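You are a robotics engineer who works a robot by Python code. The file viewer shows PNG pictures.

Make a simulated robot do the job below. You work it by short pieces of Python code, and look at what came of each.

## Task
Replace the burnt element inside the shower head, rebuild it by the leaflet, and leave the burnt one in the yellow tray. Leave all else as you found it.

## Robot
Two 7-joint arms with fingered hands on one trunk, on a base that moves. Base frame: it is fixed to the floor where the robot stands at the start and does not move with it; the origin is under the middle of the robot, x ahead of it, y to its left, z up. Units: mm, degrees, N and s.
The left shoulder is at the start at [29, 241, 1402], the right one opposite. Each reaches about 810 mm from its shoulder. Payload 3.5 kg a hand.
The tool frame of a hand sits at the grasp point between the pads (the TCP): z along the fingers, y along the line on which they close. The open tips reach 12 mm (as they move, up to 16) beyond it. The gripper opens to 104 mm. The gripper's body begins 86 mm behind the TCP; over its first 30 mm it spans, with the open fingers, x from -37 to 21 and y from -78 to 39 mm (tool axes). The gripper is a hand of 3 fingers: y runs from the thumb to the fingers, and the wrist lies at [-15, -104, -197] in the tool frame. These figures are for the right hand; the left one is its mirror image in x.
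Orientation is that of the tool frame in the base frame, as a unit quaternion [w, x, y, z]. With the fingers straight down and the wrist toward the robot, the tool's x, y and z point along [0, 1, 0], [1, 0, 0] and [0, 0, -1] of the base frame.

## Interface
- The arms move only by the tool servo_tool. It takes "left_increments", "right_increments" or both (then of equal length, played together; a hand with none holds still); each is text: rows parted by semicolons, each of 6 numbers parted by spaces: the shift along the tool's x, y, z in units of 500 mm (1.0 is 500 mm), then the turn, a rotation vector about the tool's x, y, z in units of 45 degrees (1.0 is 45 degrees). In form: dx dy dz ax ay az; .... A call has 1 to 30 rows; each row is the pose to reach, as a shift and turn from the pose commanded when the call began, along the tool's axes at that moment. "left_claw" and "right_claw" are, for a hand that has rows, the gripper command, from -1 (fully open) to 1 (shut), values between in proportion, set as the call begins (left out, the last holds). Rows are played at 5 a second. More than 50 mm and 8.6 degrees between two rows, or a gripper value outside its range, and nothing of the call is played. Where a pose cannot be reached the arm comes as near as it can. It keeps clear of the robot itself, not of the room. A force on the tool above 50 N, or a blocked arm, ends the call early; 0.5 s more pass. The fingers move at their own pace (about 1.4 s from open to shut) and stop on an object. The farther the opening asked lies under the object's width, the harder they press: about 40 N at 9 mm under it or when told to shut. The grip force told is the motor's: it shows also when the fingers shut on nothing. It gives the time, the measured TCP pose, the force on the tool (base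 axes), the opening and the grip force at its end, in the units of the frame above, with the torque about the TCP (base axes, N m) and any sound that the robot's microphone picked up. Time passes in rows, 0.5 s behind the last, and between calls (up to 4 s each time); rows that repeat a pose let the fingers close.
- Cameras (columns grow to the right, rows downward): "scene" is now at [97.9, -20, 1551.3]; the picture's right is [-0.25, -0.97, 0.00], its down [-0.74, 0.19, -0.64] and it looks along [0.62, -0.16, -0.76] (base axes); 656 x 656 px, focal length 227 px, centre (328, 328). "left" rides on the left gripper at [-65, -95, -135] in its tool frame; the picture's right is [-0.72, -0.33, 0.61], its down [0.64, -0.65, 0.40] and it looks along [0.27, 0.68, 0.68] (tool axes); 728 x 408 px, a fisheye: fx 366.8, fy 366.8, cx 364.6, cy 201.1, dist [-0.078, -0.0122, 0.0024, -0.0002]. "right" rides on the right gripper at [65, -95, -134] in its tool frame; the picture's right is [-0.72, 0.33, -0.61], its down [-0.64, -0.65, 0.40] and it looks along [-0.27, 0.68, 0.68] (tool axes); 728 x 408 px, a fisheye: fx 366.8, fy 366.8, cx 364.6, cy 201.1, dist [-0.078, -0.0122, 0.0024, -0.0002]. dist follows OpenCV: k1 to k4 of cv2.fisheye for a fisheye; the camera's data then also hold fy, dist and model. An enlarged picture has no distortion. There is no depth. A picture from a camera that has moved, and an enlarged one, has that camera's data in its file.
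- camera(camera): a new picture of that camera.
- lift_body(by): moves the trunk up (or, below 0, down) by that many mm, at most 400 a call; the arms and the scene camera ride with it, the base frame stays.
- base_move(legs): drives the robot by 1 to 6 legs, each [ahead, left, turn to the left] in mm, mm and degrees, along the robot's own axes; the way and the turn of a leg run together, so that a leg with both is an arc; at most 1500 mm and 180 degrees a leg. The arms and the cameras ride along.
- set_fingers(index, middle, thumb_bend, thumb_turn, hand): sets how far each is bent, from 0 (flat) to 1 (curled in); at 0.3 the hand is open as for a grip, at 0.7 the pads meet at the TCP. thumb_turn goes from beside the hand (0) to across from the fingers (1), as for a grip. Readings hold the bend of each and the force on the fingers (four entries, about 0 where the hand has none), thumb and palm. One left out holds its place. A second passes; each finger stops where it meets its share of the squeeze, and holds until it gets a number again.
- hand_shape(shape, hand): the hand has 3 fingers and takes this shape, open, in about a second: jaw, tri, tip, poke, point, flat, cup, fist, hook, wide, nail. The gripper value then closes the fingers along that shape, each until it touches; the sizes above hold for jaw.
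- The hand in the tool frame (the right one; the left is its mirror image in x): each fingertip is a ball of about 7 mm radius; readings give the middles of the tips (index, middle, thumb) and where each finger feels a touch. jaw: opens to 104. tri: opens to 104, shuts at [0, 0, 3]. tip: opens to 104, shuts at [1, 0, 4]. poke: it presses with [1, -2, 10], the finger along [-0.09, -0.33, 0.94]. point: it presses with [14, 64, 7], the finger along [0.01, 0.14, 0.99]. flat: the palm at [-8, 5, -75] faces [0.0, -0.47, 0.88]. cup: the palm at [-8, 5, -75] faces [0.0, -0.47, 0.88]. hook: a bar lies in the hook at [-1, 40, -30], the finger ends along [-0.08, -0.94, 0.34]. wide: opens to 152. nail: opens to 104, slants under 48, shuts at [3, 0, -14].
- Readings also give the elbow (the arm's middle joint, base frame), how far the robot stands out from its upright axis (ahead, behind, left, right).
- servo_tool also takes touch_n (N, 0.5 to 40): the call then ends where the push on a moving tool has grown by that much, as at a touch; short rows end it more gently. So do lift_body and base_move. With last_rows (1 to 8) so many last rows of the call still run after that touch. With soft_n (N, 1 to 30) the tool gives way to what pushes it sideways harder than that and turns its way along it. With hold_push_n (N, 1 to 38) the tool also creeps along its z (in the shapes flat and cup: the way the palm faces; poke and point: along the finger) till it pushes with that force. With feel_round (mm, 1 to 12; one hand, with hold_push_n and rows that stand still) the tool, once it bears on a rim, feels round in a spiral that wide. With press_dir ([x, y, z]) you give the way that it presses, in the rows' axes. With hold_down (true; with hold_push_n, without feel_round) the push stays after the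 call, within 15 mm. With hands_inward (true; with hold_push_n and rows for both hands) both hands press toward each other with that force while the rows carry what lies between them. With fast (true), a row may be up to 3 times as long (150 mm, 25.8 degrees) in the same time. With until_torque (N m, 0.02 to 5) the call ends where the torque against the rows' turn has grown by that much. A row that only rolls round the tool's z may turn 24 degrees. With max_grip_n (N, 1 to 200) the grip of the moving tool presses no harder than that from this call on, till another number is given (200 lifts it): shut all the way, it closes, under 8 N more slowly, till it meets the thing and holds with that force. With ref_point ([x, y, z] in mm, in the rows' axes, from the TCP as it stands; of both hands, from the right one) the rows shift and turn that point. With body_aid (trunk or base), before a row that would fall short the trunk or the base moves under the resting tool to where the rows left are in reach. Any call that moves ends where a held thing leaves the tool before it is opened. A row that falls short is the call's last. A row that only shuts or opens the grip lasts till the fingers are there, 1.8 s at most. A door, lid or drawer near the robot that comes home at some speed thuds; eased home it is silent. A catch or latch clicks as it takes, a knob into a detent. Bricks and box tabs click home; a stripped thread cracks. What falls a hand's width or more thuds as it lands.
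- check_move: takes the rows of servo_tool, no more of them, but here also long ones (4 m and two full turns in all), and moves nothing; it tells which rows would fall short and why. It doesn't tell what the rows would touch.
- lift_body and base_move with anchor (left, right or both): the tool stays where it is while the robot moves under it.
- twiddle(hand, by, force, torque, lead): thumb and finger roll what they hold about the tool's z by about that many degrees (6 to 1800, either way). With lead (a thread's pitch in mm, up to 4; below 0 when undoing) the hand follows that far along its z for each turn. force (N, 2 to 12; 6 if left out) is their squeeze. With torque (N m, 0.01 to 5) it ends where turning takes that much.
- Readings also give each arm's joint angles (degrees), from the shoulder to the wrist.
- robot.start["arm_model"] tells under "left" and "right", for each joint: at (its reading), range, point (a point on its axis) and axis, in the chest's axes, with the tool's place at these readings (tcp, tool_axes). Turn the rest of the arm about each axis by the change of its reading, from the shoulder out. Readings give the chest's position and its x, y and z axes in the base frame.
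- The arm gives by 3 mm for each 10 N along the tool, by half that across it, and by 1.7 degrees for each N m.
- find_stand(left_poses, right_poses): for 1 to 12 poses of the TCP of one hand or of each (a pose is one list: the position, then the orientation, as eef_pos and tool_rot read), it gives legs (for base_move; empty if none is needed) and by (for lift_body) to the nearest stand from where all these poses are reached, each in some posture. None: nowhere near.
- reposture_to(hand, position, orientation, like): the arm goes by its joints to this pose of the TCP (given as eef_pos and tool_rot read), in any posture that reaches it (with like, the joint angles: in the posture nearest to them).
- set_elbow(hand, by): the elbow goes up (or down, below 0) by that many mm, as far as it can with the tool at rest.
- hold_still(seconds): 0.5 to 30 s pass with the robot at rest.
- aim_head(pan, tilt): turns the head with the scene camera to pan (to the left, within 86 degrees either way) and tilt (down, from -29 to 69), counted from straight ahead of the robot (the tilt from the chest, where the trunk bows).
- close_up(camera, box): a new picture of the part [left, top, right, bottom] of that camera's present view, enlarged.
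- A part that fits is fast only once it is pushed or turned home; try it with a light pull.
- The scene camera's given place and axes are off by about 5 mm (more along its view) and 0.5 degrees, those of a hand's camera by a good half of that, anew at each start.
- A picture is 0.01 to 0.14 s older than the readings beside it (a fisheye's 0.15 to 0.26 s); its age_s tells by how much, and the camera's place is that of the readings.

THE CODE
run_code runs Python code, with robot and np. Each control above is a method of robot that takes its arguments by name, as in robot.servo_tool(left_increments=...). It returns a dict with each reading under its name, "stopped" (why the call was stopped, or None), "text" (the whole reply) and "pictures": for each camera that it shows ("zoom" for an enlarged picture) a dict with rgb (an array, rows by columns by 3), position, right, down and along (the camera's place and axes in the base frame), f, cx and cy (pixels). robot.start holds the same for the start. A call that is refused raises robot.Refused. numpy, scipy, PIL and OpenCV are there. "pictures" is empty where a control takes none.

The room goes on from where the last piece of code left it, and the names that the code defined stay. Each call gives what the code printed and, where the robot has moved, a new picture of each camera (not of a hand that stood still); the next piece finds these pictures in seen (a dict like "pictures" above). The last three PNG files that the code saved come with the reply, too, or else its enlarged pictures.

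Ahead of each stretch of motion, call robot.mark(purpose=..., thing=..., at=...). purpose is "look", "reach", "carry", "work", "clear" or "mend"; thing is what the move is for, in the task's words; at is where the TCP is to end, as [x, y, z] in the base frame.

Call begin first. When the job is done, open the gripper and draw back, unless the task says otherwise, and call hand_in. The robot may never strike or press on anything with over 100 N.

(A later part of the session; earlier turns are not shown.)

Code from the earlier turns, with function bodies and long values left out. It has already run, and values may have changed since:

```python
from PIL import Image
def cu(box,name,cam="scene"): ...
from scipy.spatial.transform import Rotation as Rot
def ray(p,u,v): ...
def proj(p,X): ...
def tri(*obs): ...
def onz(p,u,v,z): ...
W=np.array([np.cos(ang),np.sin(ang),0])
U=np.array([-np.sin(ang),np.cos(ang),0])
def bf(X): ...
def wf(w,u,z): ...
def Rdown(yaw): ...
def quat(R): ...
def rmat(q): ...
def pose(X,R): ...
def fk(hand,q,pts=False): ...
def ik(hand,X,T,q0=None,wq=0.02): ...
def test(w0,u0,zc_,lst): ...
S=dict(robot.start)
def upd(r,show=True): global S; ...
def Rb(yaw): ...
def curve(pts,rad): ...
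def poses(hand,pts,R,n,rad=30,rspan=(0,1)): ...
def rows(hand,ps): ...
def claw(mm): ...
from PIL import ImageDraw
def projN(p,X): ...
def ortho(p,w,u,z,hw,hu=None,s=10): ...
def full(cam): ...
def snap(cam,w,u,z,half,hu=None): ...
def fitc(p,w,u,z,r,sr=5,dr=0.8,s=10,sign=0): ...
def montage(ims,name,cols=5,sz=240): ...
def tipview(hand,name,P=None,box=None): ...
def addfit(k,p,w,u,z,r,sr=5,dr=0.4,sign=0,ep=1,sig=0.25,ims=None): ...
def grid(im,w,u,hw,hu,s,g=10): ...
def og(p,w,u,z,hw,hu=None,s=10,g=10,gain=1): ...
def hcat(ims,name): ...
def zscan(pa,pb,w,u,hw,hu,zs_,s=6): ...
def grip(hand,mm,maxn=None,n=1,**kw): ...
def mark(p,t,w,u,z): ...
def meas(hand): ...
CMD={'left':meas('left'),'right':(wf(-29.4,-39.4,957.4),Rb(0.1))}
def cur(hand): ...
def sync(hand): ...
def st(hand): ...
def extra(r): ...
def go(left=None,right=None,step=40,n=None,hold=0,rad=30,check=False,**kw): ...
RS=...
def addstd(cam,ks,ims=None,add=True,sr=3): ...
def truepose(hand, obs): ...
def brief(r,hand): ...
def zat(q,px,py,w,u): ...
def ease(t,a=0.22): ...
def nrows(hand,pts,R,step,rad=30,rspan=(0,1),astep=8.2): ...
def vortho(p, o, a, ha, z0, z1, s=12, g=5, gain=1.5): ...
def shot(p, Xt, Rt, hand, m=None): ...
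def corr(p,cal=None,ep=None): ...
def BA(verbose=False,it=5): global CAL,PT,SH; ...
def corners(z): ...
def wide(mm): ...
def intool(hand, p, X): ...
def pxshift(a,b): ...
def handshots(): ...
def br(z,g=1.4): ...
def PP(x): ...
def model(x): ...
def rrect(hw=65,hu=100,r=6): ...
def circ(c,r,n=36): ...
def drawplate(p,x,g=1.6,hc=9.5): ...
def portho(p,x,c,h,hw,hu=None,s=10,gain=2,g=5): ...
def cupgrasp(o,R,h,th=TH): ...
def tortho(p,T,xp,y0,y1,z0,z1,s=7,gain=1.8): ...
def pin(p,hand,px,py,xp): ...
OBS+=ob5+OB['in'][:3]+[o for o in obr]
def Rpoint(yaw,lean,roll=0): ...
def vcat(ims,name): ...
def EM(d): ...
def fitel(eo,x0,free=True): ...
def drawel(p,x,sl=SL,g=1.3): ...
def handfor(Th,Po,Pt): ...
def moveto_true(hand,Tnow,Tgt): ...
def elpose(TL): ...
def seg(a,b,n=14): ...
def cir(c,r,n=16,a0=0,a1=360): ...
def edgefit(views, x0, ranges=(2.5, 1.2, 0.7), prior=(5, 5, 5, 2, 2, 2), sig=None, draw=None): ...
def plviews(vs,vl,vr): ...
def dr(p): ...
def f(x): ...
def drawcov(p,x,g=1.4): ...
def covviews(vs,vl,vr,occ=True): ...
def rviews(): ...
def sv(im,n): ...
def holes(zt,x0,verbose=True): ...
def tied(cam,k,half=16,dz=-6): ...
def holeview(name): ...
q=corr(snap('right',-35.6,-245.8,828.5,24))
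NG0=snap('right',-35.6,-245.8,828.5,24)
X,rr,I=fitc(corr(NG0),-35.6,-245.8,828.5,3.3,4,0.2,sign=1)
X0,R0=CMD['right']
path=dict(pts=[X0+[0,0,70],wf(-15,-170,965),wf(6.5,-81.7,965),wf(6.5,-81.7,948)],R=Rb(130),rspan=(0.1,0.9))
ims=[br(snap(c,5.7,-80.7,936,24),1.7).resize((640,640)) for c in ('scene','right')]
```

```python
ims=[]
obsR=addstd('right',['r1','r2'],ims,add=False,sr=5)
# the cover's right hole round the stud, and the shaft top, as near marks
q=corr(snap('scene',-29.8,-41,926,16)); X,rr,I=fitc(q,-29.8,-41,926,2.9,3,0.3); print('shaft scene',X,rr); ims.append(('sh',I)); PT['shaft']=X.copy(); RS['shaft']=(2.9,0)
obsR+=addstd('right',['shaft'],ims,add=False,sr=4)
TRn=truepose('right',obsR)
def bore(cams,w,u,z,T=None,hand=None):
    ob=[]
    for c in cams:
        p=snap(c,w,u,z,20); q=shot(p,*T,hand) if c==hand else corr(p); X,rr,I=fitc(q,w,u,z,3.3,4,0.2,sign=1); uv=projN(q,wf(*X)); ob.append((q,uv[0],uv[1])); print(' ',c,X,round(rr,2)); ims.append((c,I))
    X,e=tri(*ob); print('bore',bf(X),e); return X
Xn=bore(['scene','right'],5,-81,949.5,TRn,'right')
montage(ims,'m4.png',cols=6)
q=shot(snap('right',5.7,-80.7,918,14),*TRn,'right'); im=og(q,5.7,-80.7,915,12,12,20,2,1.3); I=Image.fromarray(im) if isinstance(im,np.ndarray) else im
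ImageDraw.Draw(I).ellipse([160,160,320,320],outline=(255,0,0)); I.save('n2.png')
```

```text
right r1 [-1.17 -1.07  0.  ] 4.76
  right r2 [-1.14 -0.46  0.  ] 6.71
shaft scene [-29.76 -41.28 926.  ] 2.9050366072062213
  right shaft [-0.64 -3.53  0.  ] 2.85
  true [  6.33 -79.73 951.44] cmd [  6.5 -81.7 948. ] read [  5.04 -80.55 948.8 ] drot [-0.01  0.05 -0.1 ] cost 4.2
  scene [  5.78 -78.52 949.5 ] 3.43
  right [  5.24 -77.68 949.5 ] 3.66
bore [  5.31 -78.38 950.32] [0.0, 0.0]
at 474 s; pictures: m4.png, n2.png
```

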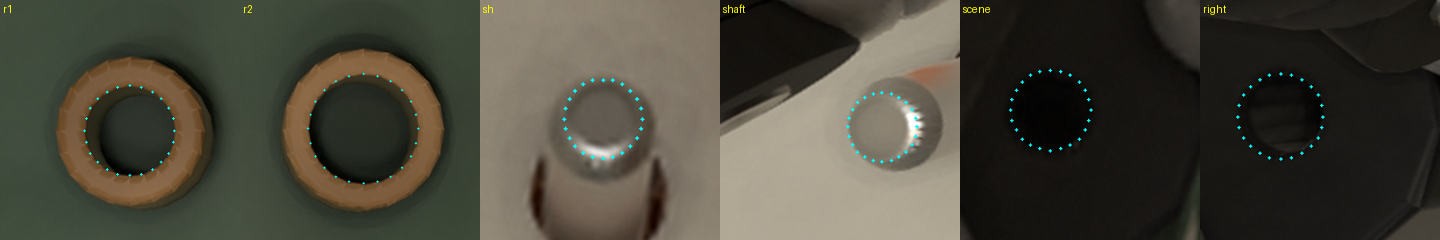

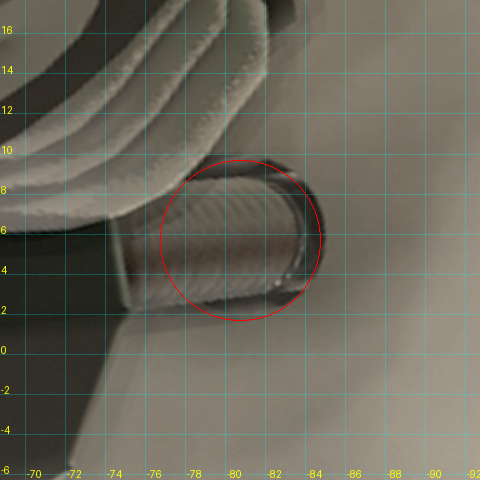

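```python
X,R=CMD['right']; X1=X+W*0.4+U*-2.3
r=go(right=dict(pts=[X1+[0,0,-2],X1+[0,0,-18.5]],R=R),n=8,rad=0.3,touch_n=2.5)
print(S['right_fingertips'])
full('scene'); full('right')
hcat([br(snap(c,5.7,-80.7,928,24),1.7).resize((640,640)) for c in ('scene','right')],'n1.png')
ims=[]
obsR=addstd('right',['r1','r2','shaft'],ims,add=False,sr=5); TRn=truepose('right',obsR)
zz=S['right_eef_pos'][2]+1.5
Xn=bore(['scene','right'],5.7,-80.7,zz,TRn,'right'); montage(ims,'m4.png',cols=6)
```

```text
STOPPED: stopped in row 8 (right hand): the force on the tool changed by as much as was asked; the commanded pose now lies on the row's line, as far along as the tool got
  > right_touch: [[0.1, 13.8, 4.4], -, [1.0, -13.2, 3.0]]
  > stopped in row 8 (right hand): the force on the tool changed by as much as was asked; the commanded pose now lies on the row's line, as far along as the tool got
right t=476.2 bf [  5.95 -82.45 933.8 ] cmd [  6.9 -84.  933.8] yaw 130.1 zdir(w,u) 0.1 -0.2 F(w,u,z) [-1.25 -0.64  1.8 ] T [0.04, 0.02, -0.01] open 22.7 grip 15.4 ff [14.0, 0.0, 0.1, 0.0, 14.1, 0.0]
[[0.6, 17.4, 3.9], [-8.5, -2.7, -58.3], [0.1, -18.6, 3.7]]
  right r1 [ 0.62 -1.58  0.  ] 4.8
  right r2 [ 0.61 -1.37  0.  ] 6.74
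  right shaft [ 0.44 -2.57  0.  ] 3.02
  true [  5.67 -80.95 934.6 ] cmd [  6.9 -84.  933.8] read [  5.95 -82.45 933.8 ] drot [ 0.04  0.08 -0.1 ] cost 2.2
  scene [  5.21 -80.1  935.3 ] 3.54
  right [  6.27 -82.14 935.3 ] 3.28
bore [  6.2  -80.4  933.43] [0.2, 0.2]
at 476 s; pictures: scene, right, n1.png, m4.png
```

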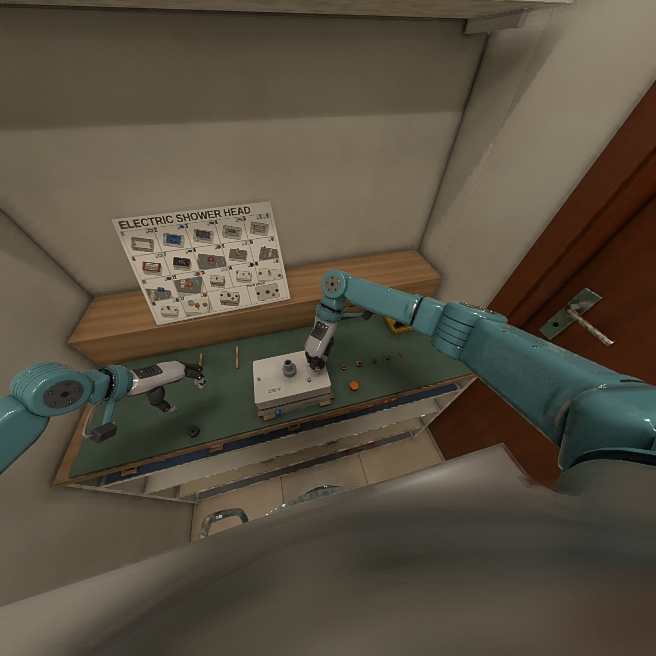

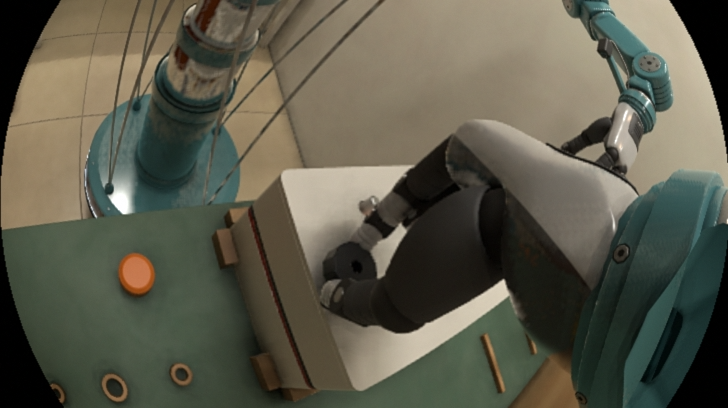

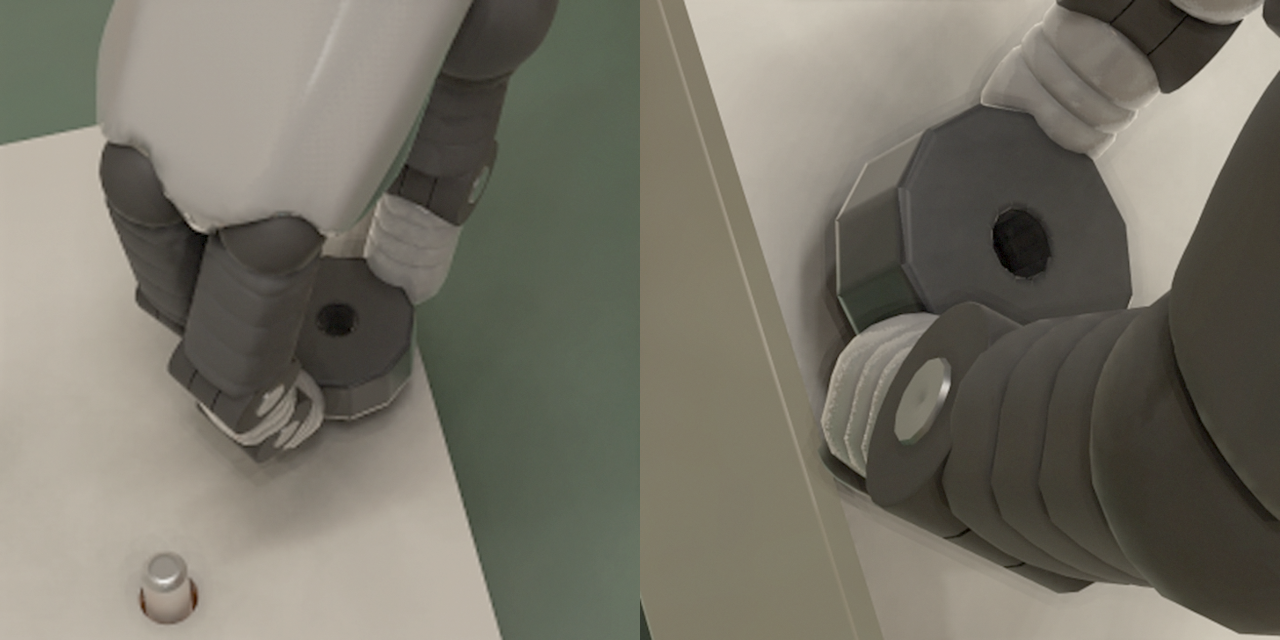

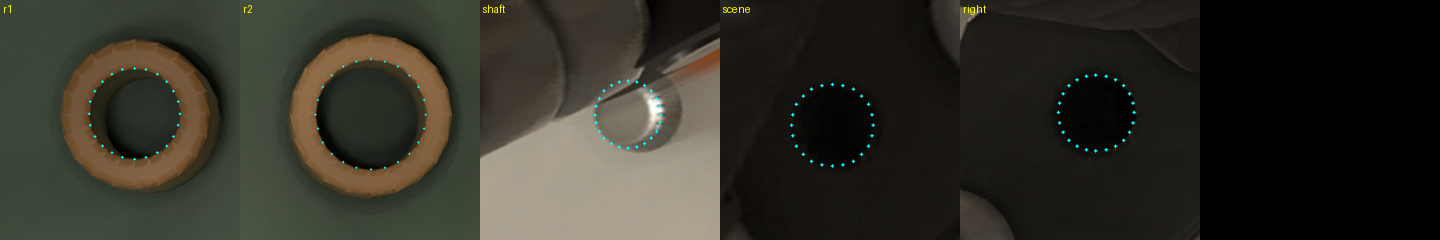

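```python
mark('work','right black nut',5.8,-80.8,929)
r=upd(robot.twiddle(hand='right',by=1800,force=10,torque=0.4,lead=1.0)); brief(r,'right')
full('scene'); full('right')
hcat([br(snap(c,5.7,-80.7,926,28),1.7).resize((640,640)) for c in ('scene','right')],'n1.png')
```

```text
STOPPED: the grip shut on nothing
  > fingers rolled: 1461.0
  > strokes: 32
  > stopped: the grip shut on nothing
right t=574.9 bf [ 16.98 -71.29 935.  ] cmd [ 16.98 -71.29 935.  ] yaw 73.9 zdir(w,u) -1.8 0.6 F(w,u,z) [1.53 1.51 3.1 ] T [-0.01, 0.03, 0.02] open 6.1 grip 0.1 ff [0.0, 0.1, 0.1, 0.0, 0.0, 0.1]
  tips [[5.1, -11.6, -2.8], [-8.9, -3.4, -47.2], [-4.1, 1.0, -1.3]] joints [46.1, 29.8, -57.9, 90.6, 69.8, -61.5, -30.0]
at 575 s; pictures: scene, right, n1.png
```

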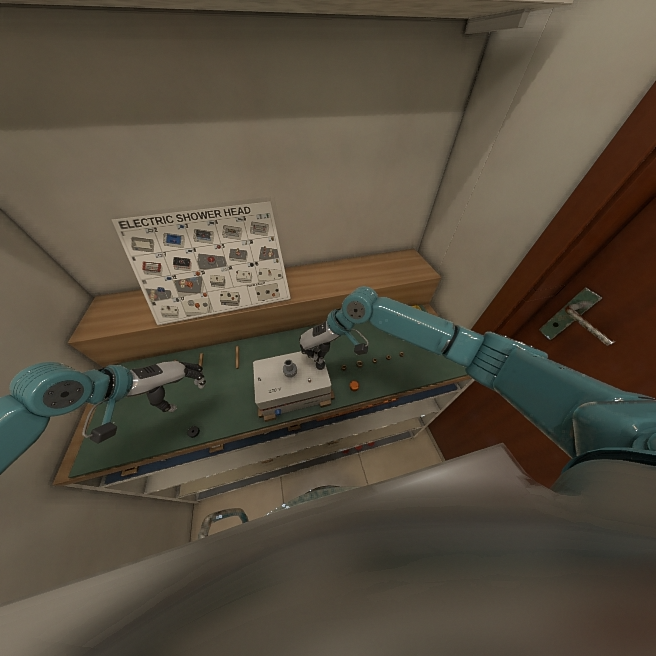

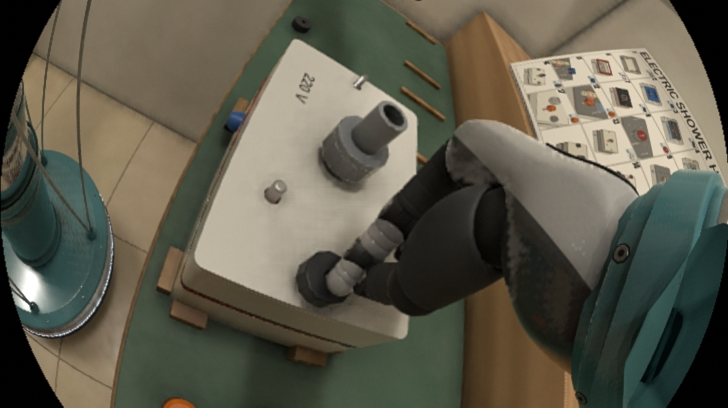

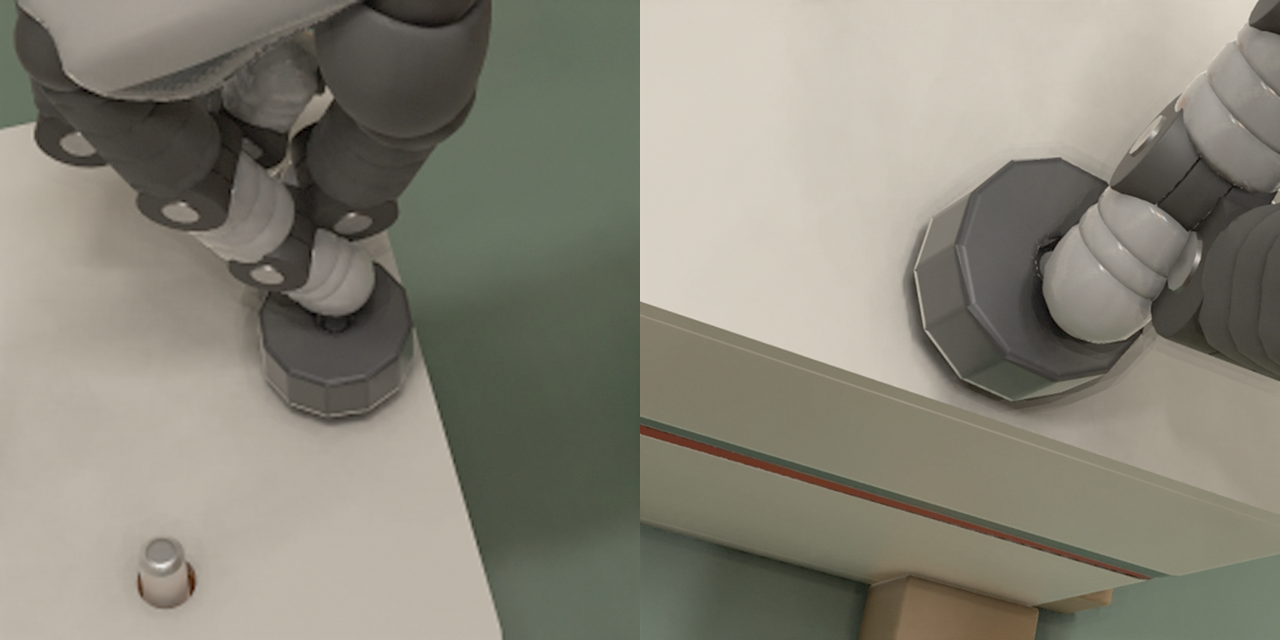

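```python
print(S['text'][-900:])
ims=[]
obsR=addstd('right',['shaft','studL'],ims,add=False,sr=5)
PT['inlet2']=np.array([6.2,5.04,969.]); 
q=corr(snap('scene',6.2,5,969,20)); X,rr,I=fitc(q,6.2,5,969,7.5,4,0.3,sign=1); print('inlet',X,rr); ims.append(('inl',I))
q=corr(snap('scene',6.75,89.6,927.7,16)); X,rr,I=fitc(q,6.75,89.6,927.7,1.97,3,0.1); print('studL',X,rr); ims.append(('sL',I))
TRn=truepose('right',obsR); montage(ims,'m4.png',cols=6)
def nutview(k,cams,T=None,hand=None,z=931):
    w,u,_=PT[k]; out=[]
    for c in cams:
        p=snap(c,w,u,z-6,24); q=shot(p,*T,hand) if c==hand else corr(p)
        im=og(q,w,u,z,22,22,14,2,1.7); I=Image.fromarray(im) if isinstance(im,np.ndarray) else im
        d=ImageDraw.Draw(I); c0=22*14
        for rr in (3.3,14): d.ellipse([c0-rr*14,c0-rr*14,c0+rr*14,c0+rr*14],outline=(255,0,0))
        out.append(I)
    return out
hcat(nutview('studR',['scene','right'],TRn,'right'),'n2.png')
```

```text
8, 1160.9]
right_eef_pos: [678.0, -284.3, 935.0]
right_tool_rot: [-0.015, 0.333, 0.943, 0.006]
right_contact_force: [2.0, 0.8, 3.1]
right_mean force: [2.62, -0.94, 0.2]
right_ft_torque: [-0.01, 0.03, 0.02]
right_gripper_width: 6.1
right_grip_force: 0.1
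right_shape: tip
right_bend: [0.76, 0.93, 0.73, 1.0]
right_finger forces: [0.0, 0.1, 0.1, 0.0, 0.0, 0.1]
right_fingertips: [[5.1, -11.6, -2.8], [-8.9, -3.4, -47.2], [-4.1, 1.0, -1.3]]
right_joint angles: [46.1, 29.8, -57.9, 90.6, 69.8, -61.5, -30.0]
right_elbow: [365.5, -478.3, 1130.3]
trunk travel left (down, up): [-417.0, 337.0]
robot x, y, heading: [292.8, -46.8, -23.2]
stands out: [500.0, 240.0, 563.0, 445.0]
chest position: [311.1, -50.5, 1322.0]
chest axes: [[0.9187, -0.3914, -0.0532], [0.3919, 0.92, -0.0002], [0.0491, -0.0206, 0.9986]]
head pan, tilt: [-14.6, 49.9]
fingers rolled: 1461.0
strokes: 32
stopped: the grip shut on nothing
  right shaft [1.69 0.78 0.  ] 2.91
  right studL [ 0.03 -2.68  0.  ] 1.23
inlet [  6.72   3.68 969.  ] 7.536298275566631
studL [  7.01  89.18 927.7 ] 1.9745403621010194
  true [ 15.33 -72.63 935.45] cmd [ 16.98 -71.29 935.  ] read [ 16.98 -71.29 935.  ] drot [ 0.62 -0.13 -0.08] cost 7.5
at 575 s; pictures: m4.png, n2.png
```

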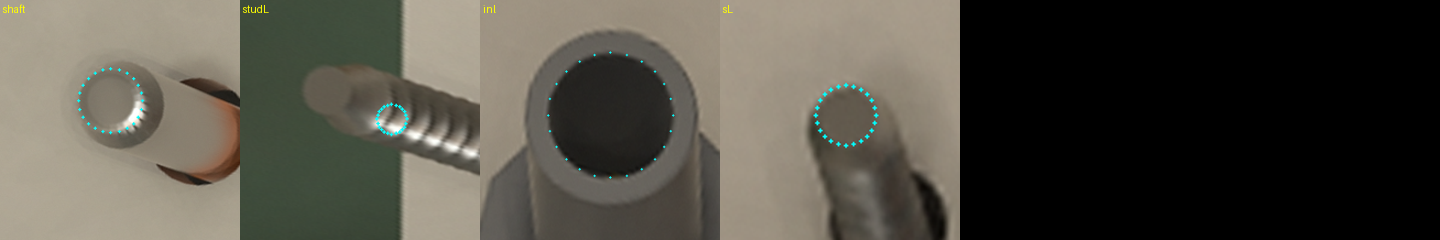

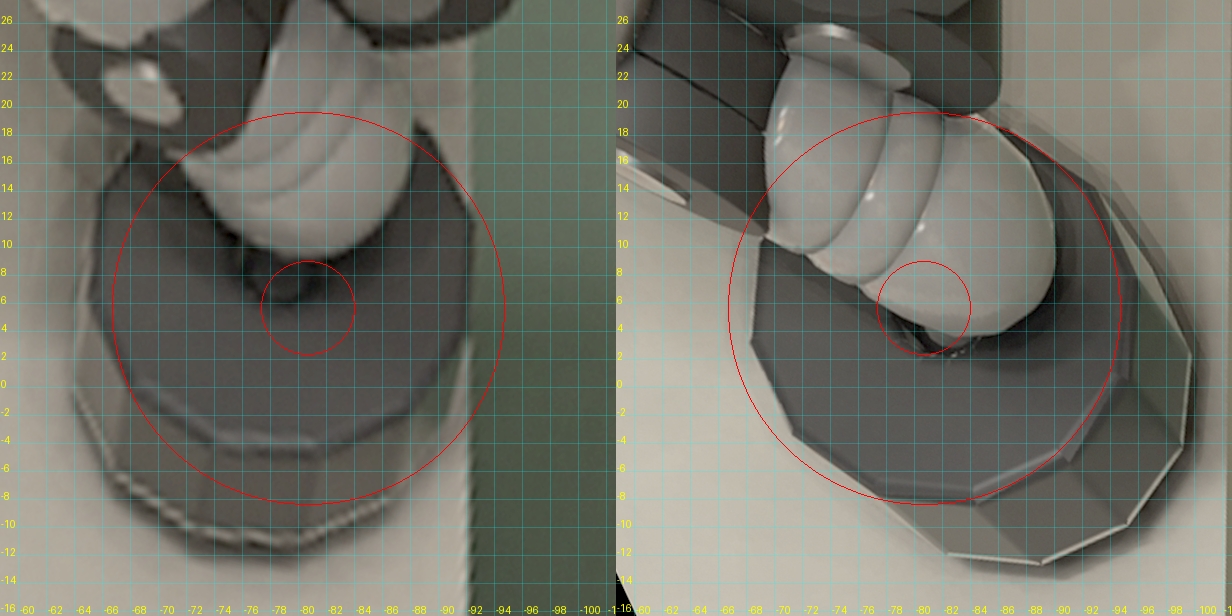

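```python
mark('mend','right black nut',6.5,-81.7,927)
X,R=CMD['right']
r=go(right=dict(pts=[X+[0,0,14]],R=R),n=1)
r=go(right=dict(pts=[wf(6.8,-83,952)],R=Rb(130),mm=46),n=7)
full('scene'); full('right')
ims=[]
obsR=addstd('right',['r1','r2'],ims,add=False,sr=5)
for cam,(k,w,u,z,r_,sg) in (('scene',('shaft',-29.8,-41.3,926,2.9,0)),('scene',('inl',6.2,5,969,7.5,1)),('scene',('sL',6.75,89.6,927.7,1.97,0)),('scene',('nut',6,-80,931,3.3,1))):
    q=corr(snap(cam,w,u,z,20)); X,rr,I=fitc(q,w,u,z,r_,4,0.3,sign=sg); print(k,X,rr); ims.append((k,I))
TRn=truepose('right',obsR); montage(ims,'m4.png',cols=6)
hcat(nutview('studR',['scene','right'],TRn,'right'),'n2.png')
```

```text
right t=575.6 bf [ 17.17 -72.52 945.3 ] cmd [ 16.98 -71.29 949.  ] yaw 73.9 zdir(w,u) -1.7 0.5 F(w,u,z) [ 0.58 -0.08 -0.4 ] T [0.01, 0.0, -0.02] open 0.0 grip 24.0 ff [0.0, 0.1, 0.0, 0.0, 0.0, 0.0]
Traceback (most recent call last):
  File "code141", line 4, in <module>
    r=go(right=dict(pts=[wf(6.8,-83,952)],R=Rb(130),mm=46),n=7)
  File "code24", line 23, in go
    r=upd(robot.servo_tool(**a,**kw)); extra(r)
          ~~~~~~~~~~~~~~~~^^^^^^^^^^
Refused: row 2 steps farther than a row can; nothing moved
at 576 s; pictures: scene, right
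```

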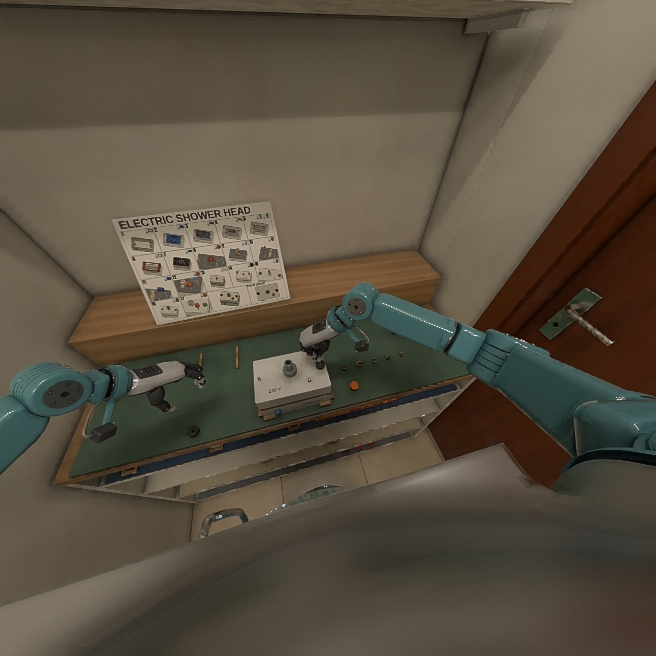

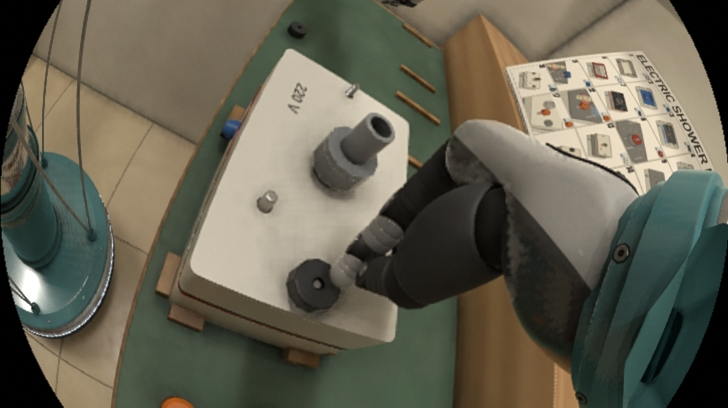

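```python
full('scene'); full('right'); full('left')
ims=[]
for cam,(k,w,u,z,r_,sg) in (('scene',('shaft',-29.8,-41.3,926,2.9,0)),('scene',('inl',6.2,5,969,7.5,1)),('scene',('sL',6.75,89.6,927.7,1.97,0)),('scene',('nut',7,-80,931,3.3,1)),('right',('shaft',-29.8,-41.3,926,2.9,0)),('right',('inl',6.2,5,969,7.5,1)),('right',('sL',6.75,89.6,927.7,1.97,0)),('right',('nut',7,-80,931,3.3,1))):
    q=corr(snap(cam,w,u,z,20)); X,rr,I=fitc(q,w,u,z,r_,5,0.2,sign=sg); print(cam,k,X,rr); ims.append((k,I))
montage(ims,'m4.png',cols=4)
hcat([br(snap(c,5.7,-80.7,926,24),1.7) for c in ('scene','right')],'n1.png')
```

```text
scene shaft [-29.84 -41.65 926.  ] 2.84319364083736
scene inl [  6.9    3.82 969.  ] 7.506678330241438
scene sL [  7.14  89.29 927.7 ] 1.9915453229534303
scene nut [  5.21 -81.04 931.  ] 3.5251505731990833
right shaft [-28.7  -41.65 926.  ] 2.8720600442209006
right inl [  8.24   4.29 969.  ] 7.519423024653804
right sL [  5.28  84.83 927.7 ] 1.7255390972531757
right nut [  6.54 -81.79 931.  ] 3.3418724470462764
at 576 s; pictures: m4.png, n1.png
```

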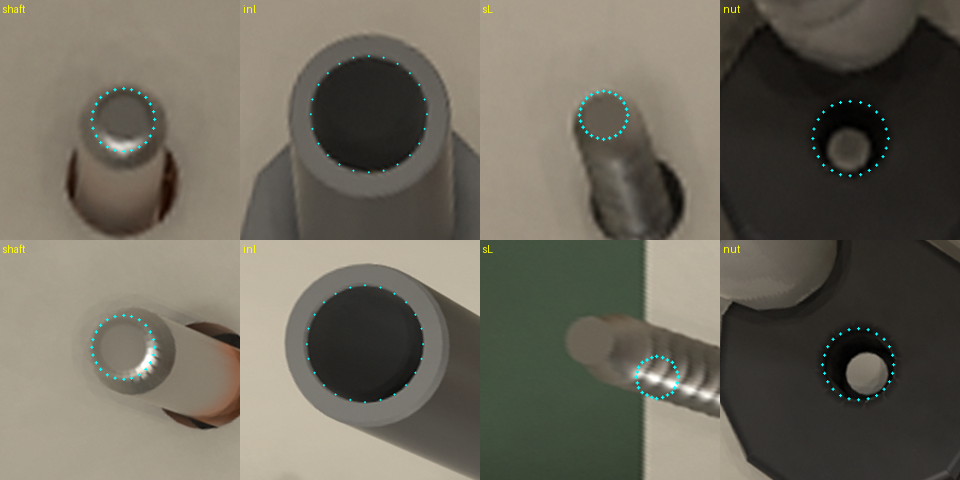

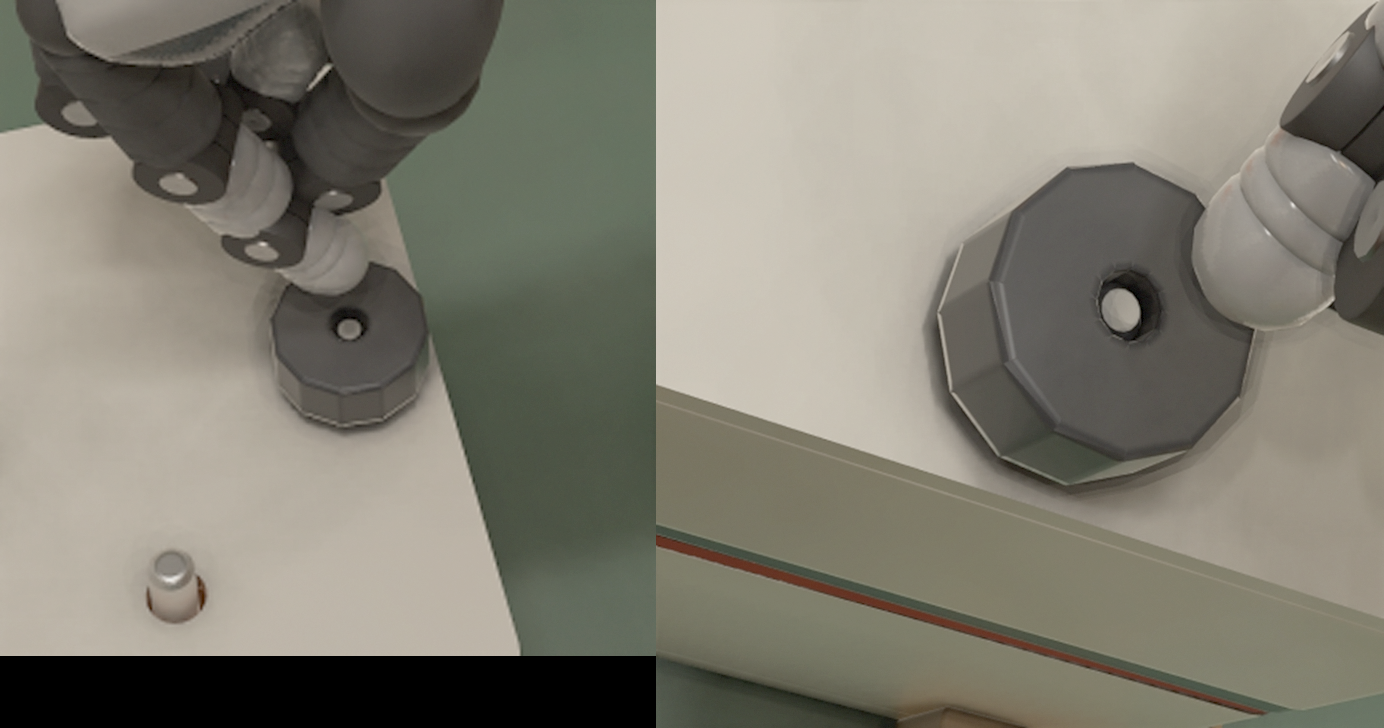

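```python
def depth(q,k):
    w,u,z=PT[k]; X,r1_,I=fitc(q,w,u,z,1.97,2.5,0.15,sign=-1); Y,r2_,I2=fitc(q,X[0],X[1],z,3.5,2.5,0.25,sign=1)
    v=wf(*X)-q['position']; sl=np.array([v@W,v@U])/-v[2]; d=(Y-X)[:2]
    return (d@sl)/(sl@sl),d,sl,r2_,I2
ims=[]
for o in OBS:
    if o[0] in('studL','studR'):
        try:
            q=corr(o[1],ep=o[5]) if True else None
        except Exception: q=corr(o[1])
        dz,d,sl,r2_,I=depth(q,o[0]); print(o[0],o[1]['cam'],'depth %.2f'%dz,d,sl,round(r2_,2)); ims.append((o[0]+o[1]['cam'],br(dict(rgb=np.array(I)),1.8)))
for c in ('scene','right'):
    q=corr(snap(c,5.7,-80.7,928.3,14)); dz,d,sl,r2_,I=depth(q,'studR'); print('NOW',c,'depth %.2f'%dz,d,sl,round(r2_,2)); ims.append(('now'+c,br(dict(rgb=np.array(I)),1.8)))
montage(ims,'m4.png',cols=6,sz=300)
```

```text
studL left depth 1.95 [ 0.91 -0.25] [ 0.47 -0.13] 3.4
studR left depth 1.75 [ 0.82 -1.37] [ 0.46 -0.78] 3.33
studL right depth 1.81 [0.95 0.44] [0.52 0.25] 3.39
studR right depth 1.70 [ 0.86 -0.65] [ 0.52 -0.36] 3.31
studL scene depth 1.63 [0.92 0.18] [0.55 0.17] 3.49
studL left depth 1.59 [1.21 0.99] [0.77 0.61] 3.49
studR left depth 1.70 [ 1.3  -0.21] [ 0.77 -0.1 ] 3.46
Traceback (most recent call last):
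  File "code143", line 7, in <module>
    if o[0] in('studL','studR'):
       ^^^^^^^^^^^^^^^^^^^^^^^^
ValueError: The truth value of an array with more than one element is ambiguous. Use a.any() or a.all()
at 576 s; pictures: none, as the robot has not moved
```

```python
ims=ims[:7]
for c in ('scene','right'):
    q=corr(snap(c,5.7,-80.7,928.3,14)); dz,d,sl,r2_,I=depth(q,'studR'); print('NOW',c,'depth %.2f'%dz,d,sl,round(r2_,2)); ims.append(('now'+c,br(dict(rgb=np.array(I)),1.8)))
montage(ims,'m4.png',cols=5,sz=300)
```

```text
NOW scene depth 1.65 [ 0.99 -0.19] [ 0.6  -0.12] 3.54
NOW right depth 1.72 [0.82 0.78] [0.49 0.44] 3.38
at 576 s; pictures: m4.png
```

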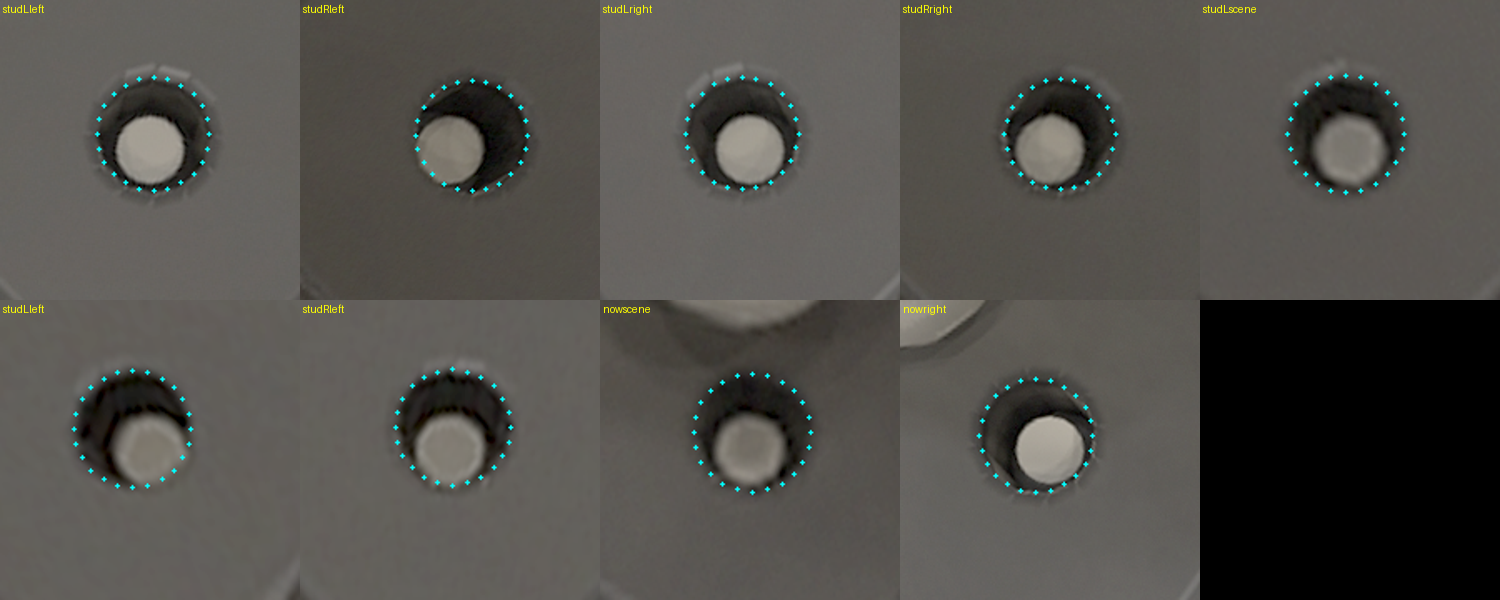

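```python
X,R=meas('right'); CMD['right']=(X,CMD['right'][1])
mark('mend','right black nut',4.4,-81.3,927)
r=go(right=dict(pts=[wf(4.6,-82,957)],R=Rb(130),mm=46),n=10)
r=upd(robot.hand_shape(shape='jaw',hand='right'))
r=go(right=dict(pts=[wf(4.6,-82,944)],R=Rb(130),mm=44),n=4)
full('scene'); full('right')
ims=[]; PT['shaft']=np.array([-29.84,-41.65,926.]); PT['studR']=np.array([5.9,-81.2,928.27])
obsR=addstd('right',['r1','r2','studR'],ims,add=False,sr=5); TRn=truepose('right',obsR); montage(ims,'m4.png',cols=4)
print('nut in tool',TRn[1].T@(wf(5.9,-81.2,930)-TRn[0]), S['right_fingertips'])
```

```text
right t=578.1 bf [  4.2  -81.66 958.8 ] cmd [  4.6 -82.  957. ] yaw 130.0 zdir(w,u) -0.1 -0.1 F(w,u,z) [-0.16 -0.39  0.9 ] T [0.0, 0.01, 0.01] open 44.1 grip 0.2 ff [0.0, 0.0, 0.0, 0.0, 0.0, 0.0]
right t=580.4 bf [  3.31 -81.6  945.3 ] cmd [  4.6 -82.  944. ] yaw 129.8 zdir(w,u) -0.1 -0.1 F(w,u,z) [-0.29 -0.34 -1.1 ] T [0.0, -0.01, 0.01] open 47.3 grip 3.6 ff [0.1, 0.0, 0.0, 0.0, 0.0, 0.1]
  right r1 [-0.94 -0.93  0.  ] 4.79
  right r2 [-0.91 -0.59  0.  ] 6.74
  right studR [-1.08 -2.08  0.  ] 1.96
  true [  4.41 -80.77 946.8 ] cmd [  4.6 -82.  944. ] read [  3.31 -81.6  945.3 ] drot [-0.    0.07 -0.07] cost 2.7
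nut in tool [-0.92 -1.29 16.8 ] [[6.1, 27.7, 3.9], [-11.0, 32.7, 4.5], [-0.5, -30.5, 3.4]]
at 580 s; pictures: scene, right, m4.png
```

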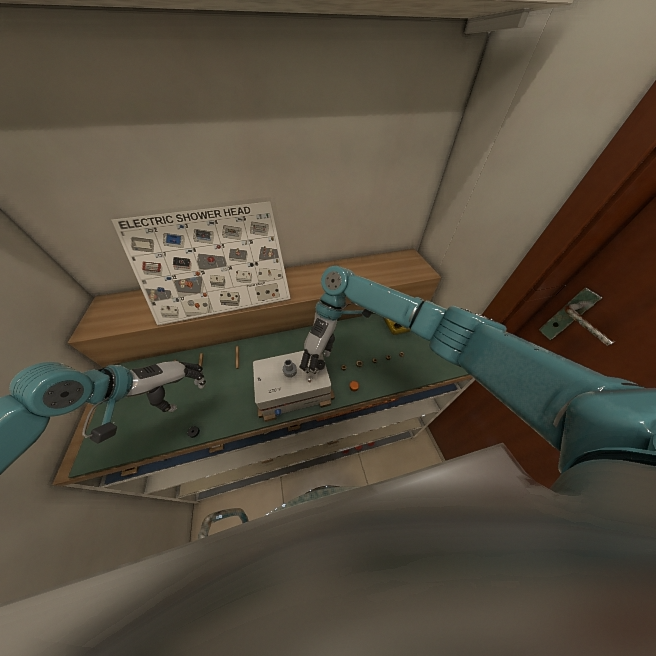

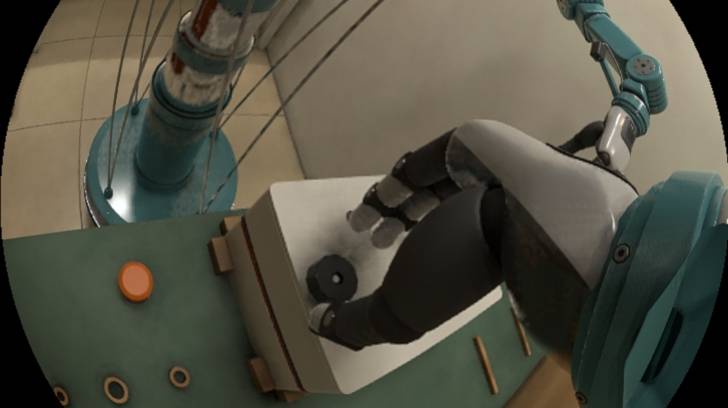

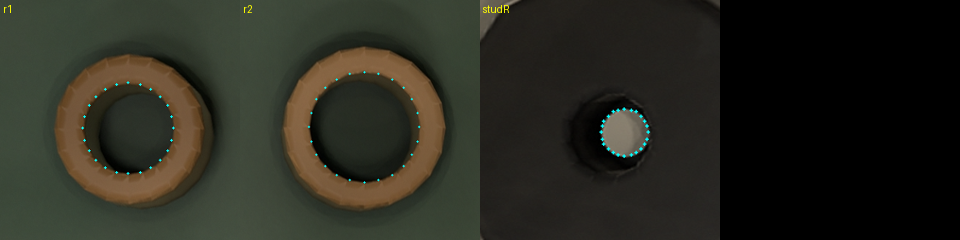

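```python
r=go(right=dict(pts=[wf(4.7,-82.3,925.4)],R=Rb(130)),n=4,touch_n=3)
r=grip('right',0,30)
mark('work','right black nut',4.4,-81.3,927.5)
def turn(hand,deg,n,tq,ref):
    X,R=CMD[hand]
    rows_=';'.join('0 0 0 0 0 %.5f'%(deg*(i+1)/n/45) for i in range(n))
    y0=meas(hand)[1]
    r=upd(robot.servo_tool(**{hand+'_increments':rows_},until_torque=tq,ref_point=ref)); extra(r)
    y1=meas(hand)[1]; a=np.degrees(Rot.from_matrix(y0.T@y1).as_rotvec()); print('turned',a)
    Rz=Rot.from_rotvec([0,0,np.radians(a[2] if r['stopped'] else deg)]).as_matrix(); ref=np.array(ref,float)
    CMD[hand]=(X+R@ref-R@Rz@ref,R@Rz); st(hand); print(S[hand+'_fingertips']); return r
full('right'); N0=snap('right',5.9,-81.2,926,26); N0s=snap('scene',5.9,-81.2,926,26)
r=turn('right',45,15,0.4,[-1,-1,0])
full('right'); full('scene')
hcat([br(N0,1.7).resize((500,500)),br(snap('right',5.9,-81.2,926,26),1.7).resize((500,500)),br(N0s,1.7).resize((500,500)),br(snap('scene',5.9,-81.2,926,26),1.7).resize((500,500))],'n1.png')
```

```text
right t=581.6 bf [  2.82 -82.24 927.5 ] cmd [  4.7 -82.3 925.4] yaw 129.8 zdir(w,u) -0.0 -0.2 F(w,u,z) [-0.02  0.32  1.  ] T [0.03, -0.02, -0.05] open 44.3 grip 0.1 ff [0.1, 0.0, 0.1, 0.1, 0.1, 0.1]
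  > right_touch: [[5.4, 10.8, 4.0], [-8.0, 10.9, 4.5], [-0.9, -15.4, 3.5]]
right t=583.1 bf [  2.73 -82.28 927.8 ] cmd [  4.7 -82.3 925.4] yaw 129.8 zdir(w,u) -0.0 -0.2 F(w,u,z) [ 0.59 -0.62 -0.4 ] T [-0.02, 0.01, 0.0] open 19.9 grip 29.8 ff [1.7, 1.9, 0.0, 0.0, 4.2, 0.0]
  tips [[6.0, 14.1, 4.6], [-11.0, 14.7, 4.0], [0.0, -19.8, 3.2]]
STOPPED: stopped in row 5 (right hand): the held thing left the tool; the commanded pose is now the measured one
  > stopped in row 5 (right hand): the held thing left the tool; the commanded pose is now the measured one
turned [-0.39  0.18  9.68]
right t=584.6 bf [ -3.64 -76.17 929.1 ] cmd [  4.74 -82.06 925.4 ] yaw 120.2 zdir(w,u) -0.4 0.1 F(w,u,z) [-11.95   2.35   5.  ] T [0.0, -0.13, -0.09] open 4.0 grip 30.1 ff [0.0, 0.0, 0.0, 0.0, 0.1, 0.0]
[[4.6, -6.2, -2.9], [-11.7, 2.7, 1.8], [15.8, 20.3, -13.5]]
at 585 s; pictures: scene, right, n1.png
```

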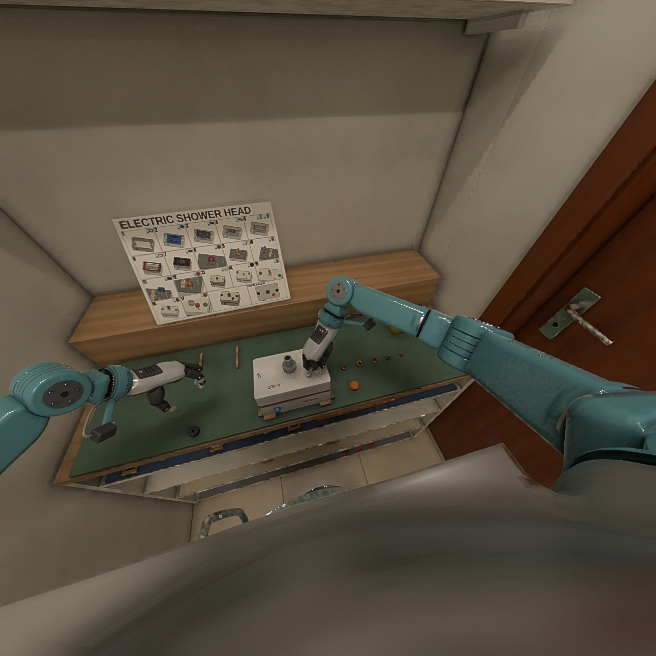

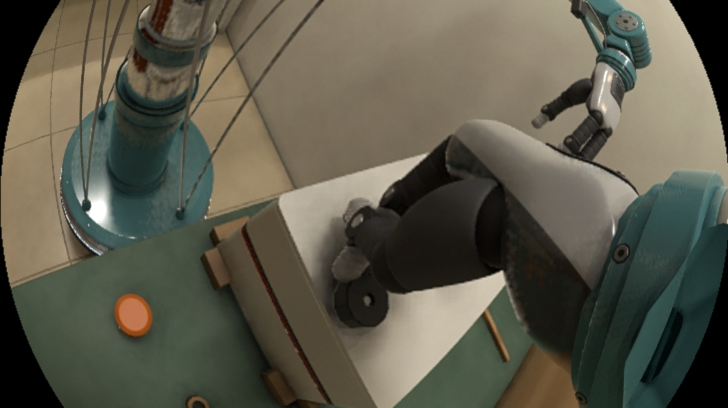

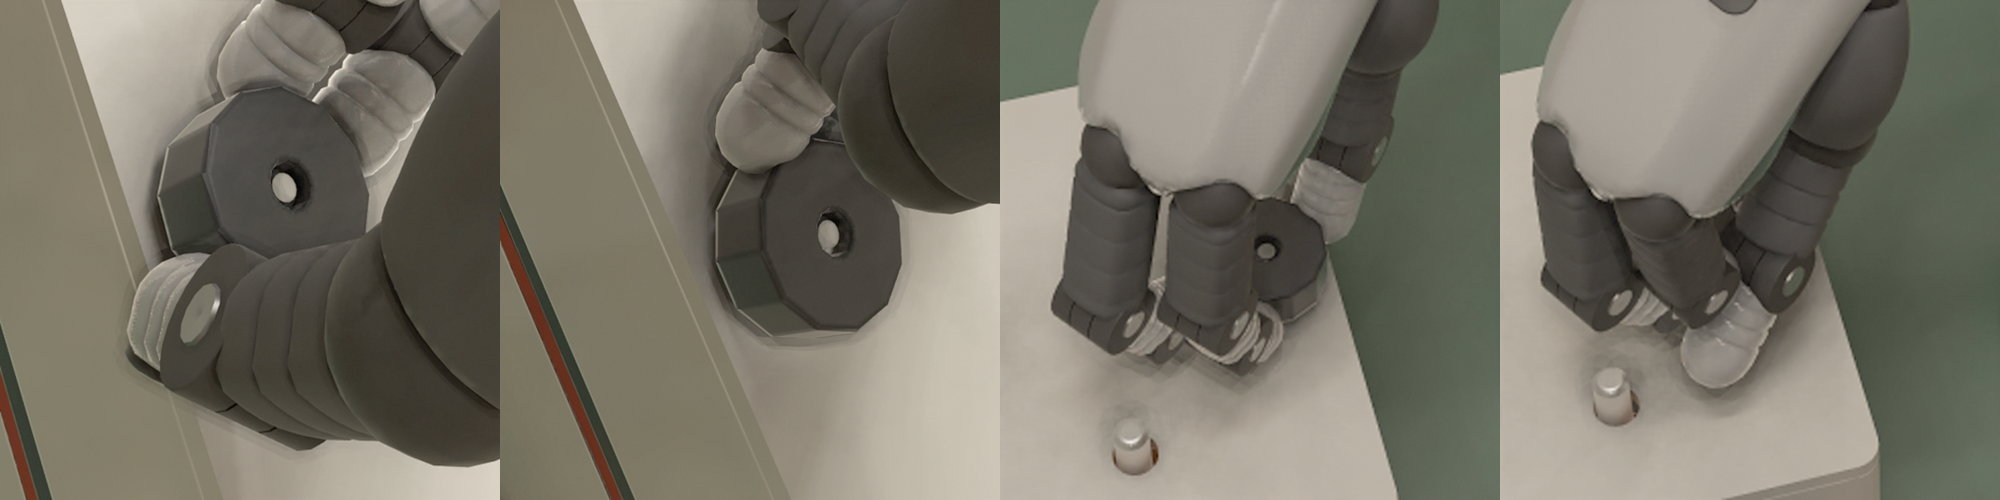

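```python
print(S['text'][-1100:])
full('left')
hcat([br(snap('scene',6,4,880,100,125),1.5),br(snap('left',6,70,860,75,40),1.5)],'n1.png')
br(snap('right',6,-90,860,70,30),1.5).save('n2.png')
```

```text
], [11.2, 35.3, 4.2], [0.2, -37.4, 3.5]]
left_joint angles: [21.3, 57.1, -31.8, 112.8, 67.4, -57.5, -16.3]
left_elbow: [590.9, 356.6, 1159.2]
right_eef_pos: [657.1, -280.8, 929.1]
right_tool_rot: [-0.003, -0.064, 0.998, 0.002]
right_contact_force: [-10.1, 6.8, 5.0]
right_ft_torque: [0.0, -0.13, -0.09]
right_gripper_width: 4.0
right_grip_force: 30.1
right_shape: jaw
right_bend: [0.75, 0.72, 0.83, 0.95]
right_finger forces: [0.0, 0.0, 0.0, 0.0, 0.1, 0.0]
right_fingertips: [[4.6, -6.2, -2.9], [-11.7, 2.7, 1.8], [15.8, 20.3, -13.5]]
right_joint angles: [54.4, 21.1, -61.9, 71.1, 89.7, -82.4, -82.0]
right_elbow: [415.8, -452.4, 1152.3]
right joints allow a turn about the tool's z of: [180.0, -100.0]
trunk travel left (down, up): [-417.0, 337.0]
robot x, y, heading: [292.8, -46.9, -23.2]
stands out: [554.0, 240.0, 563.0, 402.0]
chest position: [308.8, -51.4, 1321.9]
chest axes: [[0.9186, -0.3917, -0.0523], [0.3922, 0.9199, -0.0003], [0.0483, -0.0202, 0.9986]]
head pan, tilt: [-14.6, 49.9]
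stopped in row 5 (right hand): the held thing left the tool; the commanded pose is now the measured one
at 585 s; pictures: n1.png, n2.png
```

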